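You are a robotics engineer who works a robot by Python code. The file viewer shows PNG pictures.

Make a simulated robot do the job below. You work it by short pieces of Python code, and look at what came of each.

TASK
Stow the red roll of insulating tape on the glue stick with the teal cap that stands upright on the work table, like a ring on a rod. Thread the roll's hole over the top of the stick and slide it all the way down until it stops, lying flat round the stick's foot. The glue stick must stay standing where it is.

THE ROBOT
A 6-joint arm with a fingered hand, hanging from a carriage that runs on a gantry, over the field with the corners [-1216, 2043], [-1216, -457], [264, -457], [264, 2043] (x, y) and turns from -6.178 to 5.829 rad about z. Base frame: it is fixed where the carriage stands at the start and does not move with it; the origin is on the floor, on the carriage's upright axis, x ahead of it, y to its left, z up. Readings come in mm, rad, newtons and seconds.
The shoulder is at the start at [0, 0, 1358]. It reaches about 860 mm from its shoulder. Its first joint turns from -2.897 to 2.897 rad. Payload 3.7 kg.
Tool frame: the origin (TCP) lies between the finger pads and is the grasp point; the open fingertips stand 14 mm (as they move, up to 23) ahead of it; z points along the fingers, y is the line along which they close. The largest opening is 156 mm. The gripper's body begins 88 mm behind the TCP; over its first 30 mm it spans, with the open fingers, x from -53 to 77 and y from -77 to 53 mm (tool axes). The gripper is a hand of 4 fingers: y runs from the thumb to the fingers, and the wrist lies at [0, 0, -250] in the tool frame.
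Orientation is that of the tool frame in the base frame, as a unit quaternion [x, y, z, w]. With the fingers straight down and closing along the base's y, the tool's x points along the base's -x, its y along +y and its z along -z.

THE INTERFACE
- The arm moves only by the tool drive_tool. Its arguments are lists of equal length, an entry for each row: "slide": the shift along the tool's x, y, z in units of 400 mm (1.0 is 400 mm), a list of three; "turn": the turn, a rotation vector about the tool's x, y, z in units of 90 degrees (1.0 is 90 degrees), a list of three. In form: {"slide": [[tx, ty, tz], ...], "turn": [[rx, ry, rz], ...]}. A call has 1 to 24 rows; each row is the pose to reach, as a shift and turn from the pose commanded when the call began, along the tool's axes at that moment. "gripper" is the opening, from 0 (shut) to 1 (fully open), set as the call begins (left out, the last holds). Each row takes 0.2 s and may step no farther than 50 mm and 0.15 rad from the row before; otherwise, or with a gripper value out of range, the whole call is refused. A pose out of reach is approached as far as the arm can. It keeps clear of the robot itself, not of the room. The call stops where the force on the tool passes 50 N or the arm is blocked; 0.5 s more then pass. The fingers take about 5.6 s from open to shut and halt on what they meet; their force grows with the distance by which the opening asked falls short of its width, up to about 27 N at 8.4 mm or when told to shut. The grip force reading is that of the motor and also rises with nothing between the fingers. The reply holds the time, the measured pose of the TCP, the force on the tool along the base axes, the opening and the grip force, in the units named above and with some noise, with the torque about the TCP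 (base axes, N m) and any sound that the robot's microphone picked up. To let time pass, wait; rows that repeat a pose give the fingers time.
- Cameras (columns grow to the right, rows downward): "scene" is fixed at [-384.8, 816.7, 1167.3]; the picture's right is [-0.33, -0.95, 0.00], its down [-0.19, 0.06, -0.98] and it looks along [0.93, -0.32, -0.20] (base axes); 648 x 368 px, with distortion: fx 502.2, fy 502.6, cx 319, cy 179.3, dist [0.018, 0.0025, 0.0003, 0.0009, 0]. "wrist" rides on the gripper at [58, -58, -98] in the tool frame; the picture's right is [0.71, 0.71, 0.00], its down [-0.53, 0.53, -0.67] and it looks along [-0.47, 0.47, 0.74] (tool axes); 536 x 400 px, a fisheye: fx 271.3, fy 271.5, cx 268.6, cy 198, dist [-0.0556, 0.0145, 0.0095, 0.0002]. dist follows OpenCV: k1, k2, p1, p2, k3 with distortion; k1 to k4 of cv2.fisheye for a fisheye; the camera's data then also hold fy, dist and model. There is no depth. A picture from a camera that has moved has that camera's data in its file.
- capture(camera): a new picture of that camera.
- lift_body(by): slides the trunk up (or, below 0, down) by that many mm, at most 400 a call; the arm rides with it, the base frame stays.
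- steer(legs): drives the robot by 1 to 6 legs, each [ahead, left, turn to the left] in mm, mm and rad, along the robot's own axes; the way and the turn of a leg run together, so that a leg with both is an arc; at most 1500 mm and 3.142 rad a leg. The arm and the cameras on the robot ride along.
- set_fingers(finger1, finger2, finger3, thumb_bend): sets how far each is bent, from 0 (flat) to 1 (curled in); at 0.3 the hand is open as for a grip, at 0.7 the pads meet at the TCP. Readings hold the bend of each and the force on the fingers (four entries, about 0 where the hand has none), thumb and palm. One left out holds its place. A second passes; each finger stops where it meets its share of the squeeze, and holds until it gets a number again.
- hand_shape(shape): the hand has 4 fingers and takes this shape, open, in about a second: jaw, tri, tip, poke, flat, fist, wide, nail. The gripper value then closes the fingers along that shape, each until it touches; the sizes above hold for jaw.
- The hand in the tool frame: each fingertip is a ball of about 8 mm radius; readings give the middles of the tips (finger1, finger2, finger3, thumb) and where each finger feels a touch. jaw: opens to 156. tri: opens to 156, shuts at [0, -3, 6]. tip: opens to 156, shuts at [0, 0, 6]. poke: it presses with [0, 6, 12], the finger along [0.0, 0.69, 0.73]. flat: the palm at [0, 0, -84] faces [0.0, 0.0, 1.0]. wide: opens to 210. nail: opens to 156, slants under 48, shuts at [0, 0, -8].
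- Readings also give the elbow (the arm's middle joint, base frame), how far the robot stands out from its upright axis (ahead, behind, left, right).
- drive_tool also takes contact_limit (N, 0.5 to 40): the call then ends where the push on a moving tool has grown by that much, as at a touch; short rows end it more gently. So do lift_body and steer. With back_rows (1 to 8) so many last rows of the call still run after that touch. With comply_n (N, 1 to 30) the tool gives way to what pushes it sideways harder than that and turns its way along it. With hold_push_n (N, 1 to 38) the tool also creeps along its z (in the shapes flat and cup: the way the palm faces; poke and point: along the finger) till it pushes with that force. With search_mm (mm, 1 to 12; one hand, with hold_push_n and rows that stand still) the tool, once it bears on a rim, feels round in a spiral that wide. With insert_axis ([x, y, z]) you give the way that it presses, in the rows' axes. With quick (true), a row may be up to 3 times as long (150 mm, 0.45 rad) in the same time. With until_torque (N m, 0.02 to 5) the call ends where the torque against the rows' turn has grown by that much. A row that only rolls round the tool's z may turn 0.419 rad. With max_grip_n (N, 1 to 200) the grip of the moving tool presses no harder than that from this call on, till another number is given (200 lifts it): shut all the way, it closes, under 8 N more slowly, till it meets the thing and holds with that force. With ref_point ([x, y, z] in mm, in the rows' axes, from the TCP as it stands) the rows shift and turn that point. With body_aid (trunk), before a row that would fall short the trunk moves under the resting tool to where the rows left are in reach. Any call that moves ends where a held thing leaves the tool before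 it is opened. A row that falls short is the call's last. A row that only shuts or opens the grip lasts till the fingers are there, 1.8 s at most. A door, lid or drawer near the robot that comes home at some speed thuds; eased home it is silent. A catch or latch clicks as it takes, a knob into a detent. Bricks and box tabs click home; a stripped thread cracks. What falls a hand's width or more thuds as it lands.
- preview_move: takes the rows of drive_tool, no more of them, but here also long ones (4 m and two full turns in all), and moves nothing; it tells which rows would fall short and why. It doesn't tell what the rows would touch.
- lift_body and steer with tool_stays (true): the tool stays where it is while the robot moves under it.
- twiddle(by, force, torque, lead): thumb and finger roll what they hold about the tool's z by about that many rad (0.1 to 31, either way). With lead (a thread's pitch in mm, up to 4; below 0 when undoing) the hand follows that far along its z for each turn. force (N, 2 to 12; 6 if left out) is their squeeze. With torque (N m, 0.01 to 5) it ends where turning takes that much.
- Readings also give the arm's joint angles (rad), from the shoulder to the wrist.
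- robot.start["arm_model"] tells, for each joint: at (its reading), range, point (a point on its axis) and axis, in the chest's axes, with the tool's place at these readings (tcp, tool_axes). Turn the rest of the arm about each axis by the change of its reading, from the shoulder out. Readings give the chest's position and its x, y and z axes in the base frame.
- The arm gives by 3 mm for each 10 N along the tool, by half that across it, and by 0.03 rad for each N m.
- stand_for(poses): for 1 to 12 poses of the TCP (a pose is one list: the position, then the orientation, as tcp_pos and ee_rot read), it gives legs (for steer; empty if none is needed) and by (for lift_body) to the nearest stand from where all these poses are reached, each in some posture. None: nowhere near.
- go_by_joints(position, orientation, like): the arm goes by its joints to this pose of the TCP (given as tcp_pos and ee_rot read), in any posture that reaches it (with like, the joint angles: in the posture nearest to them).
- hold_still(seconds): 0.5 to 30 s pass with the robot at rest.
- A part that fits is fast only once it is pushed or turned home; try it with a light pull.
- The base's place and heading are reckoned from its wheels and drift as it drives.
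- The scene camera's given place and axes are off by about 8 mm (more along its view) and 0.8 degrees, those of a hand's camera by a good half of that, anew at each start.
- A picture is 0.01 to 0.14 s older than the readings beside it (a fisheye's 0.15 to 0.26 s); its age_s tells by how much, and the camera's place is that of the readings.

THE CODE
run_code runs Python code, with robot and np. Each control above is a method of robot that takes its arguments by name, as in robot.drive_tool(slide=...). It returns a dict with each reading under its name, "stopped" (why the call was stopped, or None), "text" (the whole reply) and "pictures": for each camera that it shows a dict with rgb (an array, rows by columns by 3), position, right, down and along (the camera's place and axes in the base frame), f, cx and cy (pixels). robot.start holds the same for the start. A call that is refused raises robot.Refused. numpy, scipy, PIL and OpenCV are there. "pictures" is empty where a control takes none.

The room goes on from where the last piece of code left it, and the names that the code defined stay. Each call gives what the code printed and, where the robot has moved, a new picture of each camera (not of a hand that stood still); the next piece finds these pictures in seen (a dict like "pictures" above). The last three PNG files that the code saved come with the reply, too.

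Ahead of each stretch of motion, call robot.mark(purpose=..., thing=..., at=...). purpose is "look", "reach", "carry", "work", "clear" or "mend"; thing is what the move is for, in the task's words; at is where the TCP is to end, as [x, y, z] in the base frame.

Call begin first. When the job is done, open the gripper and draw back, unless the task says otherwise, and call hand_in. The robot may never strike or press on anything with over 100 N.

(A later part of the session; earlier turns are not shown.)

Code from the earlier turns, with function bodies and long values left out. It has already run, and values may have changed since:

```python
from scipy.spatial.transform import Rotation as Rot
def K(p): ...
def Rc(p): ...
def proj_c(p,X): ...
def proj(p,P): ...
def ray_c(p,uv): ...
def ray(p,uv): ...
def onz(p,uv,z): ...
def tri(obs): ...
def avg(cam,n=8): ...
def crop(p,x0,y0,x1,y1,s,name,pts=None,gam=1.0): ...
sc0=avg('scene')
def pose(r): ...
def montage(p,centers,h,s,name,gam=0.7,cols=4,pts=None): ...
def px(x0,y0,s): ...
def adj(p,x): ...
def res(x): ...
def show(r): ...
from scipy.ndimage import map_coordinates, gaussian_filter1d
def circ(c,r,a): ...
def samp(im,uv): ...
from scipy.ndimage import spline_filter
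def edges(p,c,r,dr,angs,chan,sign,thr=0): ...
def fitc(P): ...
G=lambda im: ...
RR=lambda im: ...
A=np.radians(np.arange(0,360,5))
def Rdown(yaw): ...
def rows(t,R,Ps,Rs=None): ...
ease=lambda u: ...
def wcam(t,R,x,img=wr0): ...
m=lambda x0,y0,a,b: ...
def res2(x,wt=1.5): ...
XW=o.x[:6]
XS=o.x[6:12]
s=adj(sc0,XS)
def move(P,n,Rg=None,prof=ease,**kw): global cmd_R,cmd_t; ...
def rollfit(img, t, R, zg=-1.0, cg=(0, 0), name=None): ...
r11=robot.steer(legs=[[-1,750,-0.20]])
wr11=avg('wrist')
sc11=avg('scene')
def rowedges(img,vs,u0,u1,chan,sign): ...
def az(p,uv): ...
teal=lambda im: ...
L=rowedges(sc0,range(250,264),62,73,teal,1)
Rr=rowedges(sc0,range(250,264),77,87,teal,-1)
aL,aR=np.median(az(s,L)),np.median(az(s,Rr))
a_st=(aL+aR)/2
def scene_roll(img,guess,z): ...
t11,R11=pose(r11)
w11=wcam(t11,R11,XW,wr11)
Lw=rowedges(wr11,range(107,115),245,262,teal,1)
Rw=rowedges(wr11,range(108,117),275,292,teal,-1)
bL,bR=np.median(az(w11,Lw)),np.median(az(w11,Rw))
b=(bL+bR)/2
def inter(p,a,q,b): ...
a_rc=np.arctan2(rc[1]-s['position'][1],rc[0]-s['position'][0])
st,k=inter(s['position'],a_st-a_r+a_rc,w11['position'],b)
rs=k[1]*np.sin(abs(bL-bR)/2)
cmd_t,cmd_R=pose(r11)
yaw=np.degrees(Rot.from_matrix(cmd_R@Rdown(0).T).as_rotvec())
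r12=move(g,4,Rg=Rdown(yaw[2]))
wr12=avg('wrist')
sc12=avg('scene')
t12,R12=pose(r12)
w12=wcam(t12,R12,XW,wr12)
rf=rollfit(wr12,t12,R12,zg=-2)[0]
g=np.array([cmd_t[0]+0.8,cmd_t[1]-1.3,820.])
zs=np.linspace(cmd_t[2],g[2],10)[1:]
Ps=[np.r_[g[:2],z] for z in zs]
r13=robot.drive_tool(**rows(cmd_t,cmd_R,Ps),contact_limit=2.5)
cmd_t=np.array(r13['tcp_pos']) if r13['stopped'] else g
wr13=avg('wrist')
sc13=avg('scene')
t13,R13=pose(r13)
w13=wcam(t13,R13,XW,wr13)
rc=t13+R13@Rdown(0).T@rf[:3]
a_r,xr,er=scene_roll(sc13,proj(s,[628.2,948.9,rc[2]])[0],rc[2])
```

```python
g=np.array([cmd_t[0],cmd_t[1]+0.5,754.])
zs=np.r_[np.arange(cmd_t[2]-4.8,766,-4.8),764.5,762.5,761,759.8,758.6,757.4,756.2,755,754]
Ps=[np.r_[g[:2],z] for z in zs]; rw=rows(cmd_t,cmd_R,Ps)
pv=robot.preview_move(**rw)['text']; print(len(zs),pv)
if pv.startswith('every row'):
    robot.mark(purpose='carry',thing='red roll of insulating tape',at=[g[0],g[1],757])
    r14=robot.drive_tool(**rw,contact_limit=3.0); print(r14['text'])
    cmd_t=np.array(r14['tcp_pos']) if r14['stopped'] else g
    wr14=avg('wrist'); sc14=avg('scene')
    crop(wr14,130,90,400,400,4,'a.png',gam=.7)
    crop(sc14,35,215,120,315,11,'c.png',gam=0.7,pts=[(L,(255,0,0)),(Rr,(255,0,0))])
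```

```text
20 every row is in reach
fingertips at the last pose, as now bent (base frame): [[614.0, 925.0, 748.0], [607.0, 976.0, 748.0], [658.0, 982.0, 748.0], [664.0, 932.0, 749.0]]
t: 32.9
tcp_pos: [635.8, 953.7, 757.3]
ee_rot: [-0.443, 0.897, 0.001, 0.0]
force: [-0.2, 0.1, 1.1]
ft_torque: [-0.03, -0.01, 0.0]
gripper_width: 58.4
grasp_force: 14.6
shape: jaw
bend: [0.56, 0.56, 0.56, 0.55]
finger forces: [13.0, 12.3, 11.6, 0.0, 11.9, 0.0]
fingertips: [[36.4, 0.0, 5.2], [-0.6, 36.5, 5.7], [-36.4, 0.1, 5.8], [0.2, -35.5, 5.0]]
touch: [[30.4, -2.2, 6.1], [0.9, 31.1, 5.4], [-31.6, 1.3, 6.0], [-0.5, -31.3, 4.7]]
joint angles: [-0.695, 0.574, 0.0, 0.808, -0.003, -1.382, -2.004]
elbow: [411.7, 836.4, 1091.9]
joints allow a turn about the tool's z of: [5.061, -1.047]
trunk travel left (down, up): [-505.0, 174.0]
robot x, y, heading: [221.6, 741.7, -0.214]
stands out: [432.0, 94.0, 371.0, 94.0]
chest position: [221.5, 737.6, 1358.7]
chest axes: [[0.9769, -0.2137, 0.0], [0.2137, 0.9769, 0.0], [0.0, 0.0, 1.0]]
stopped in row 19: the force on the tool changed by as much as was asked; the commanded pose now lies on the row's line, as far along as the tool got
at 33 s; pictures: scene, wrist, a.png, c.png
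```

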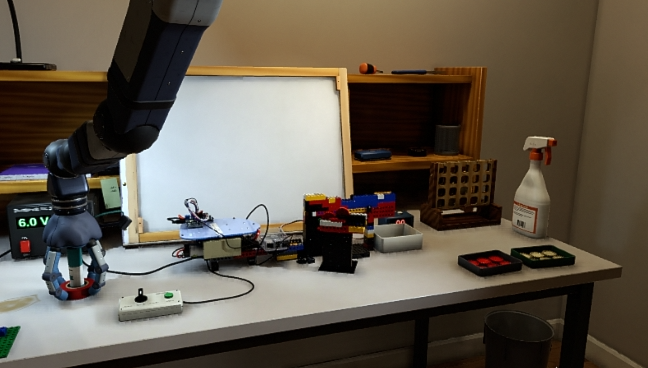

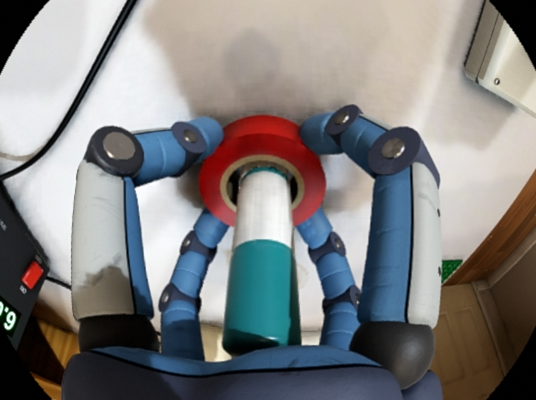

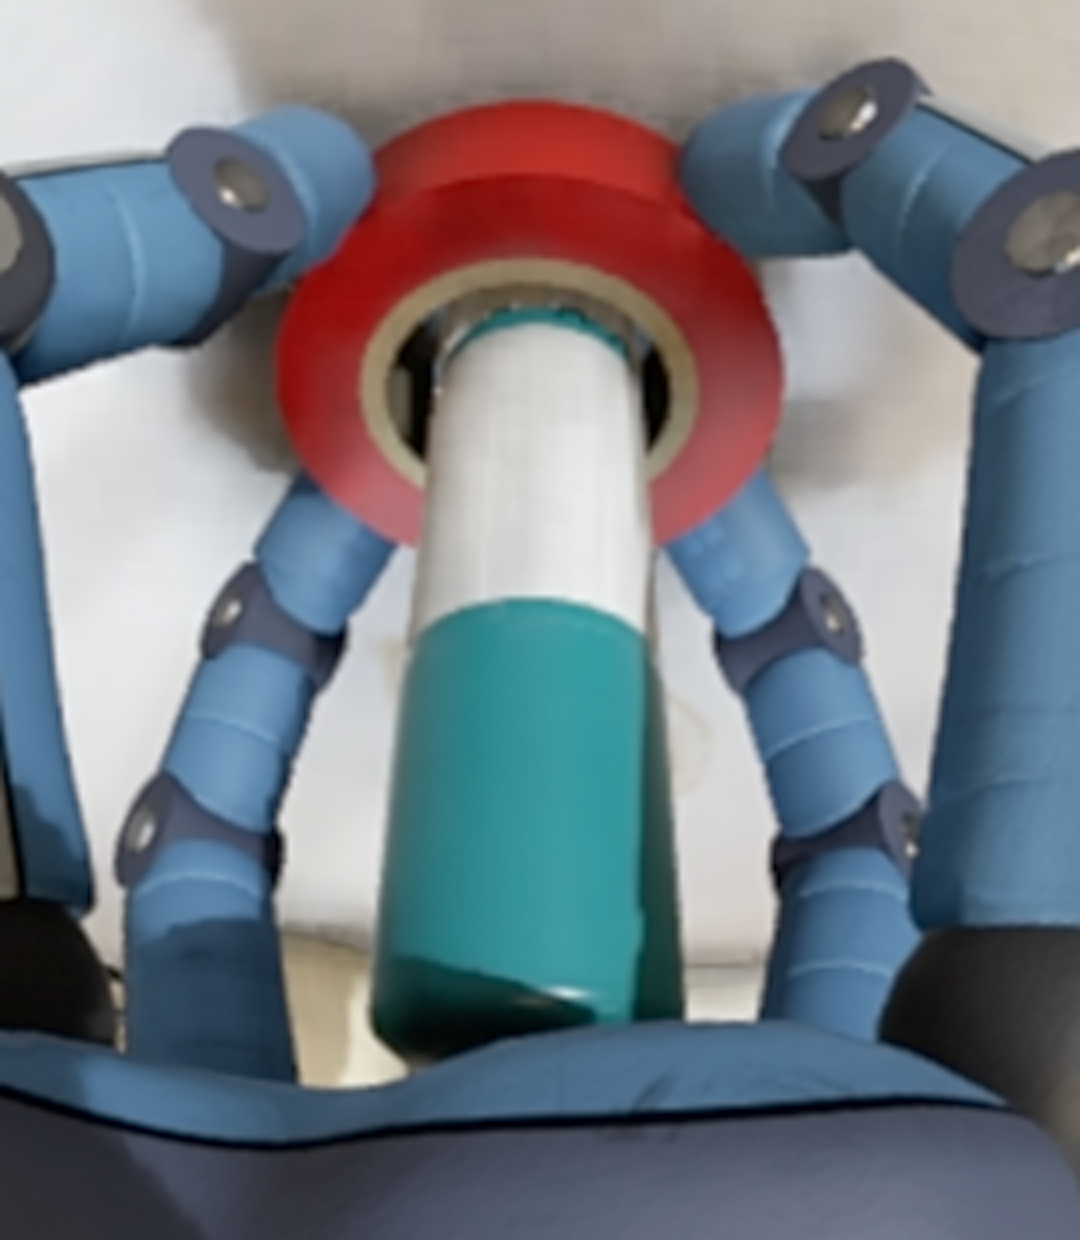

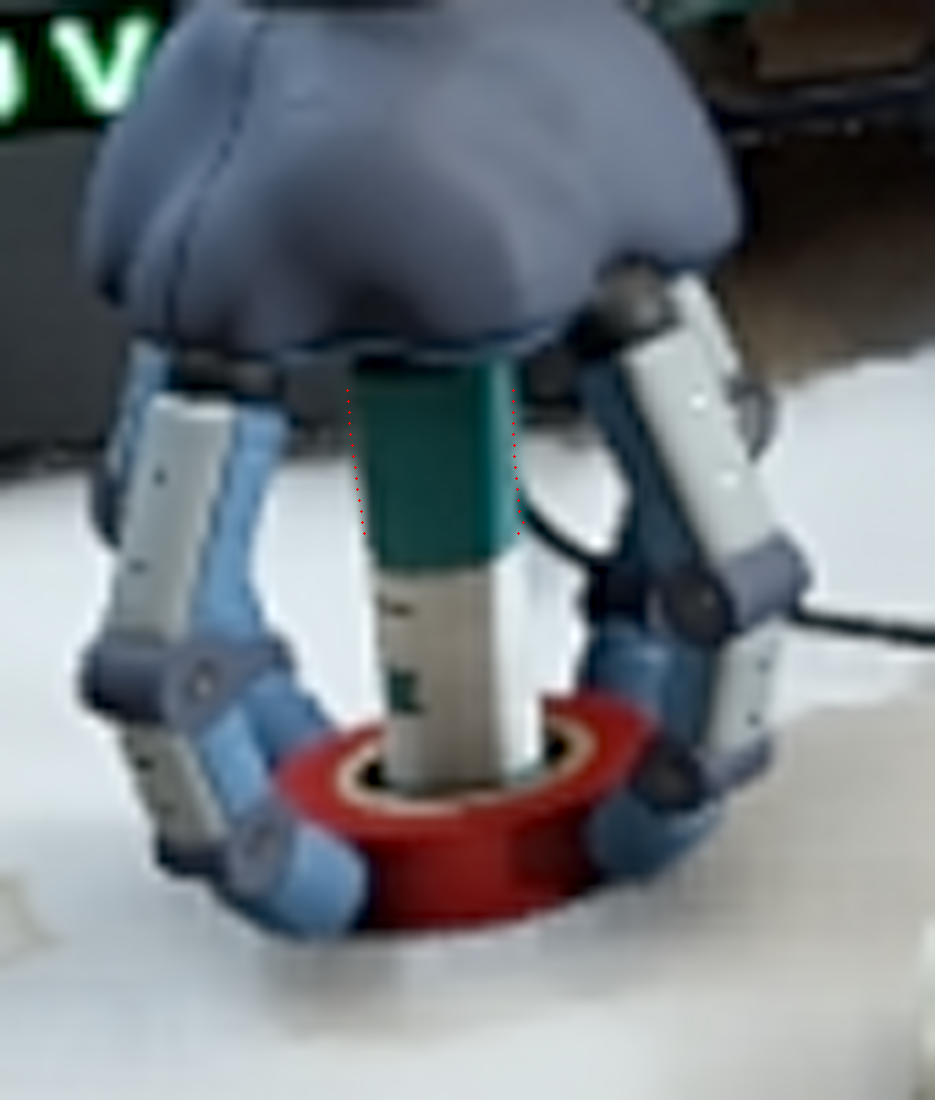

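```python
up=np.array([cmd_t[0],cmd_t[1],915.])
pv=robot.preview_move(**rows(cmd_t,cmd_R,[cmd_t+(up-cmd_t)*a for a in np.linspace(.1,1,10)]))['text']; print(pv)
if not pv.startswith('every row'): up[2]=900
robot.mark(purpose='clear',thing='red roll of insulating tape',at=up.tolist())
r15=move(cmd_t,1,gripper=0.53)
if not r15['stopped'] and r15['gripper_width']>74 and max(r15['finger forces'])<0.6:
    r16=move(up,12,gripper=0.8)
wr16=avg('wrist'); sc16=avg('scene')
L2=rowedges(sc16,range(250,264),62,73,teal,1); R2_=rowedges(sc16,range(250,264),77,87,teal,-1)
print('stick shift mm',((np.median(az(s,L2))+np.median(az(s,R2_)))/2-a_st)*1028)
crop(wr16,190,30,340,170,7,'a.png',gam=.8)
crop(np.hstack([sc0['rgb'][230:315,45:115],sc16['rgb'][230:315,45:115]]),0,0,140,85,10,'b.png',gam=.8)
crop(np.vstack([sc0['rgb'][130:],sc16['rgb'][130:]]),0,0,648,476,2.4,'c.png',gam=.8)
```

```text
every row is in reach
fingertips at the last pose, as now bent (base frame): [[614.0, 924.0, 909.0], [607.0, 975.0, 909.0], [657.0, 982.0, 909.0], [664.0, 931.0, 910.0]]
{'stopped': None, 't': 34.2, 'tcp_pos': [635.9, 953.5, 757.8], 'ee_rot': [-0.443, 0.897, 0.001, 0.0], 'force': [0.1, 0.9, -0.1], 'ft_torque': [0.0, -0.01, 0.02], 'gripper_width': 82.9, 'grasp_force': 0.0, 'bend': [0.49, 0.49, 0.49, 0.48], 'finger forces': [0.0, 0.1, 0.0, 0.1, 0.0, 0.0], 'fingertips': [[47.8, 0.8, 5.4], [0.0, 49.2, 5.8], [-49.2, 0.1, 5.9], [0.2, -49.9, 5.8]], 'joint angles': [-0.693, 0.571, 0.0, 0.815, -0.007, -1.386, -2.004], 'robot x, y, heading': [221.6, 741.7, -0.214], 'chest position': [221.5, 737.6, 1358.7]}
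{'stopped': None, 't': 37.0, 'tcp_pos': [637.3, 952.5, 915.5], 'ee_rot': [-0.443, 0.897, 0.0, 0.001], 'force': [0.5, 0.3, 0.4], 'ft_torque': [-0.01, 0.0, -0.03], 'gripper_width': 120.2, 'grasp_force': 0.1, 'bend': [0.38, 0.38, 0.38, 0.4], 'finger forces': [0.1, 0.0, 0.0, 0.0, 0.0, 0.1], 'fingertips': [[69.8, -0.1, 6.0], [0.1, 70.5, 6.3], [-70.1, 0.1, 6.0], [-0.7, -71.0, 5.8]], 'joint angles': [-0.695, 0.562, 0.0, 1.428, 0.003, -1.988, -2.012], 'robot x, y, heading': [221.6, 741.7, -0.214], 'chest position': [221.5, 737.6, 1358.7]}
stick shift mm -0.033902811422623635
at 37 s; pictures: scene, wrist, a.png, b.png, c.png
```

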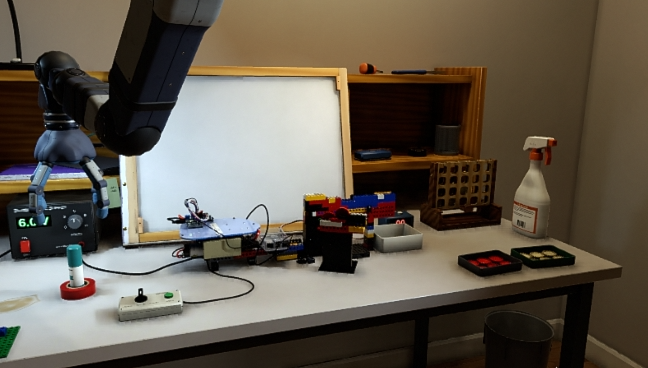

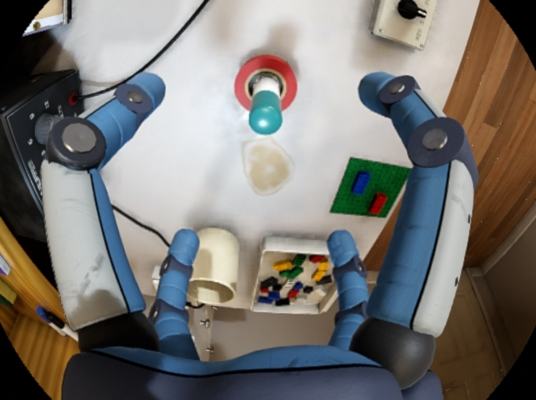

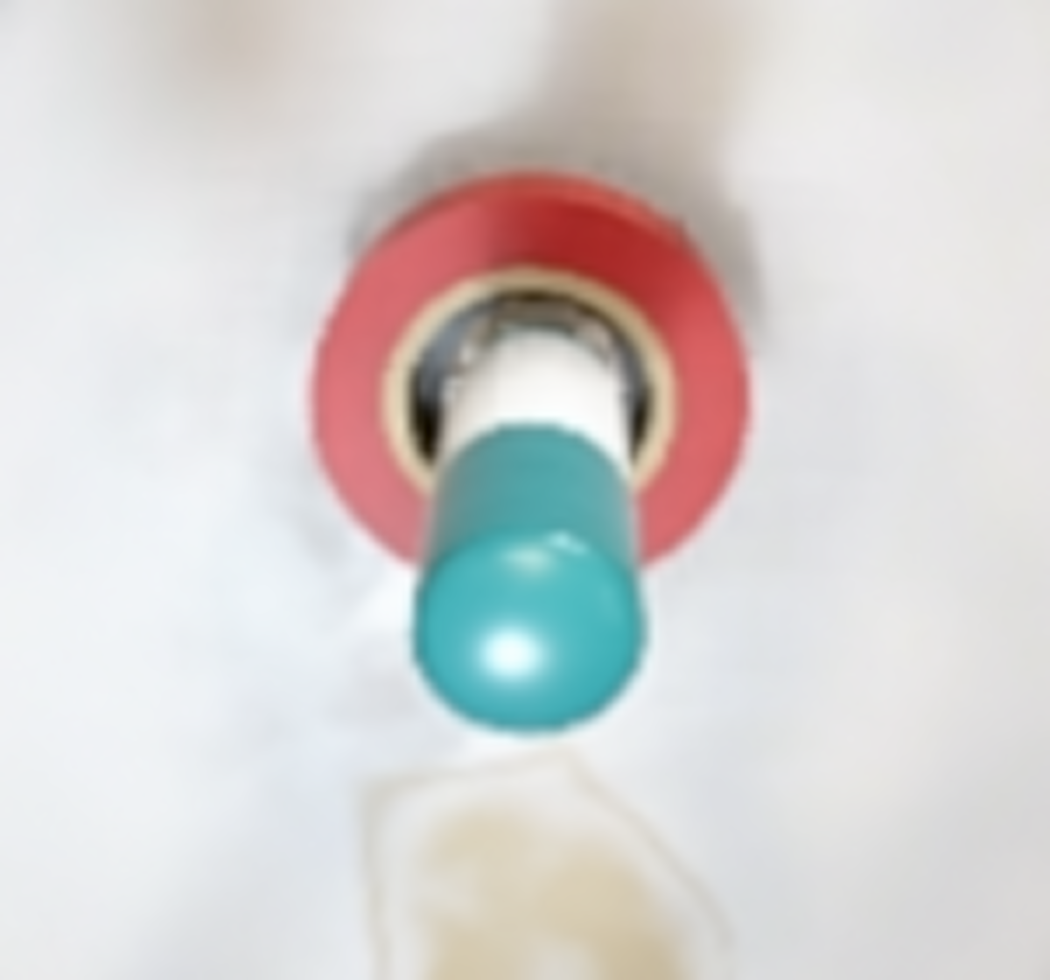

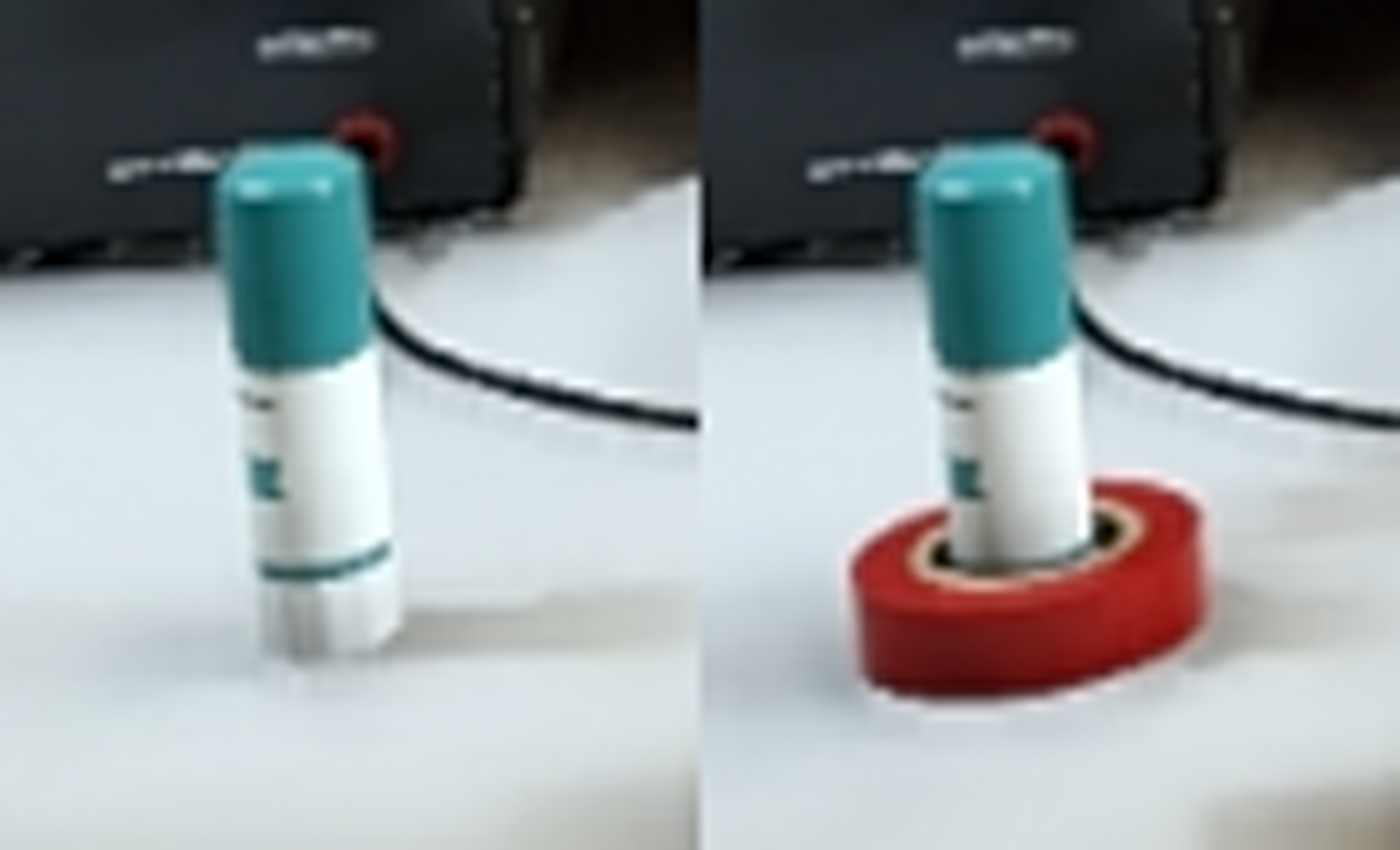

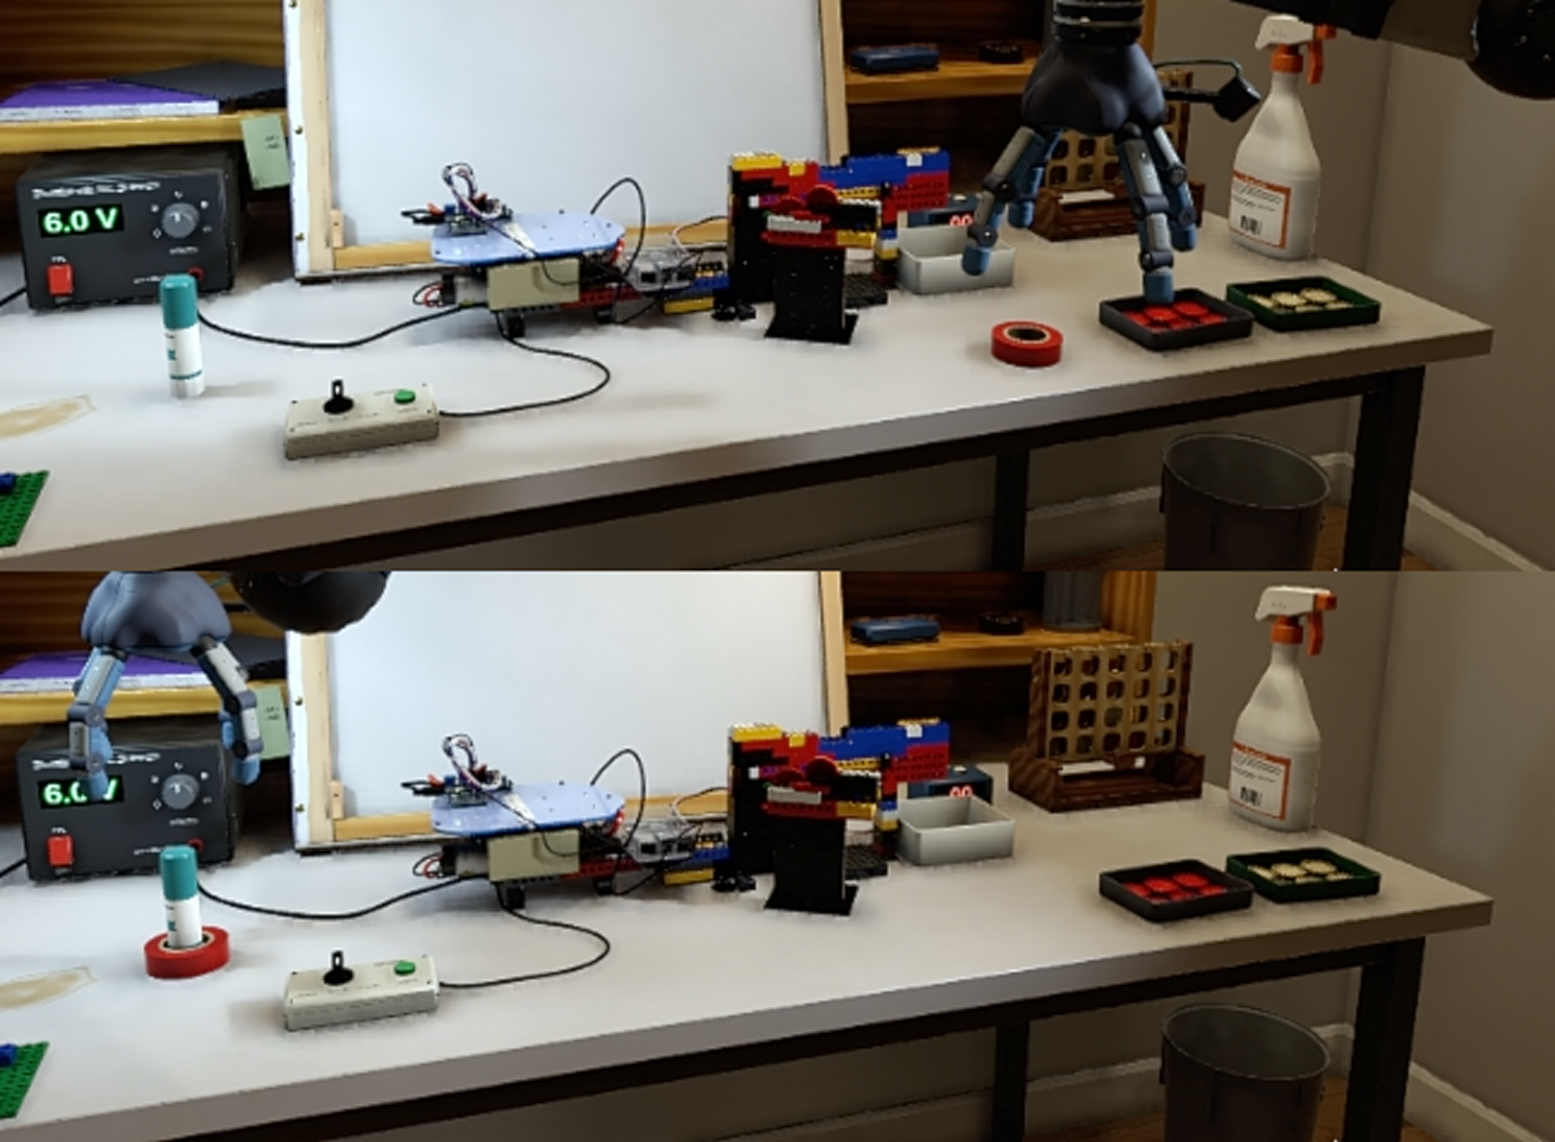

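Request:
hand_in()

```text
Handed in.
```

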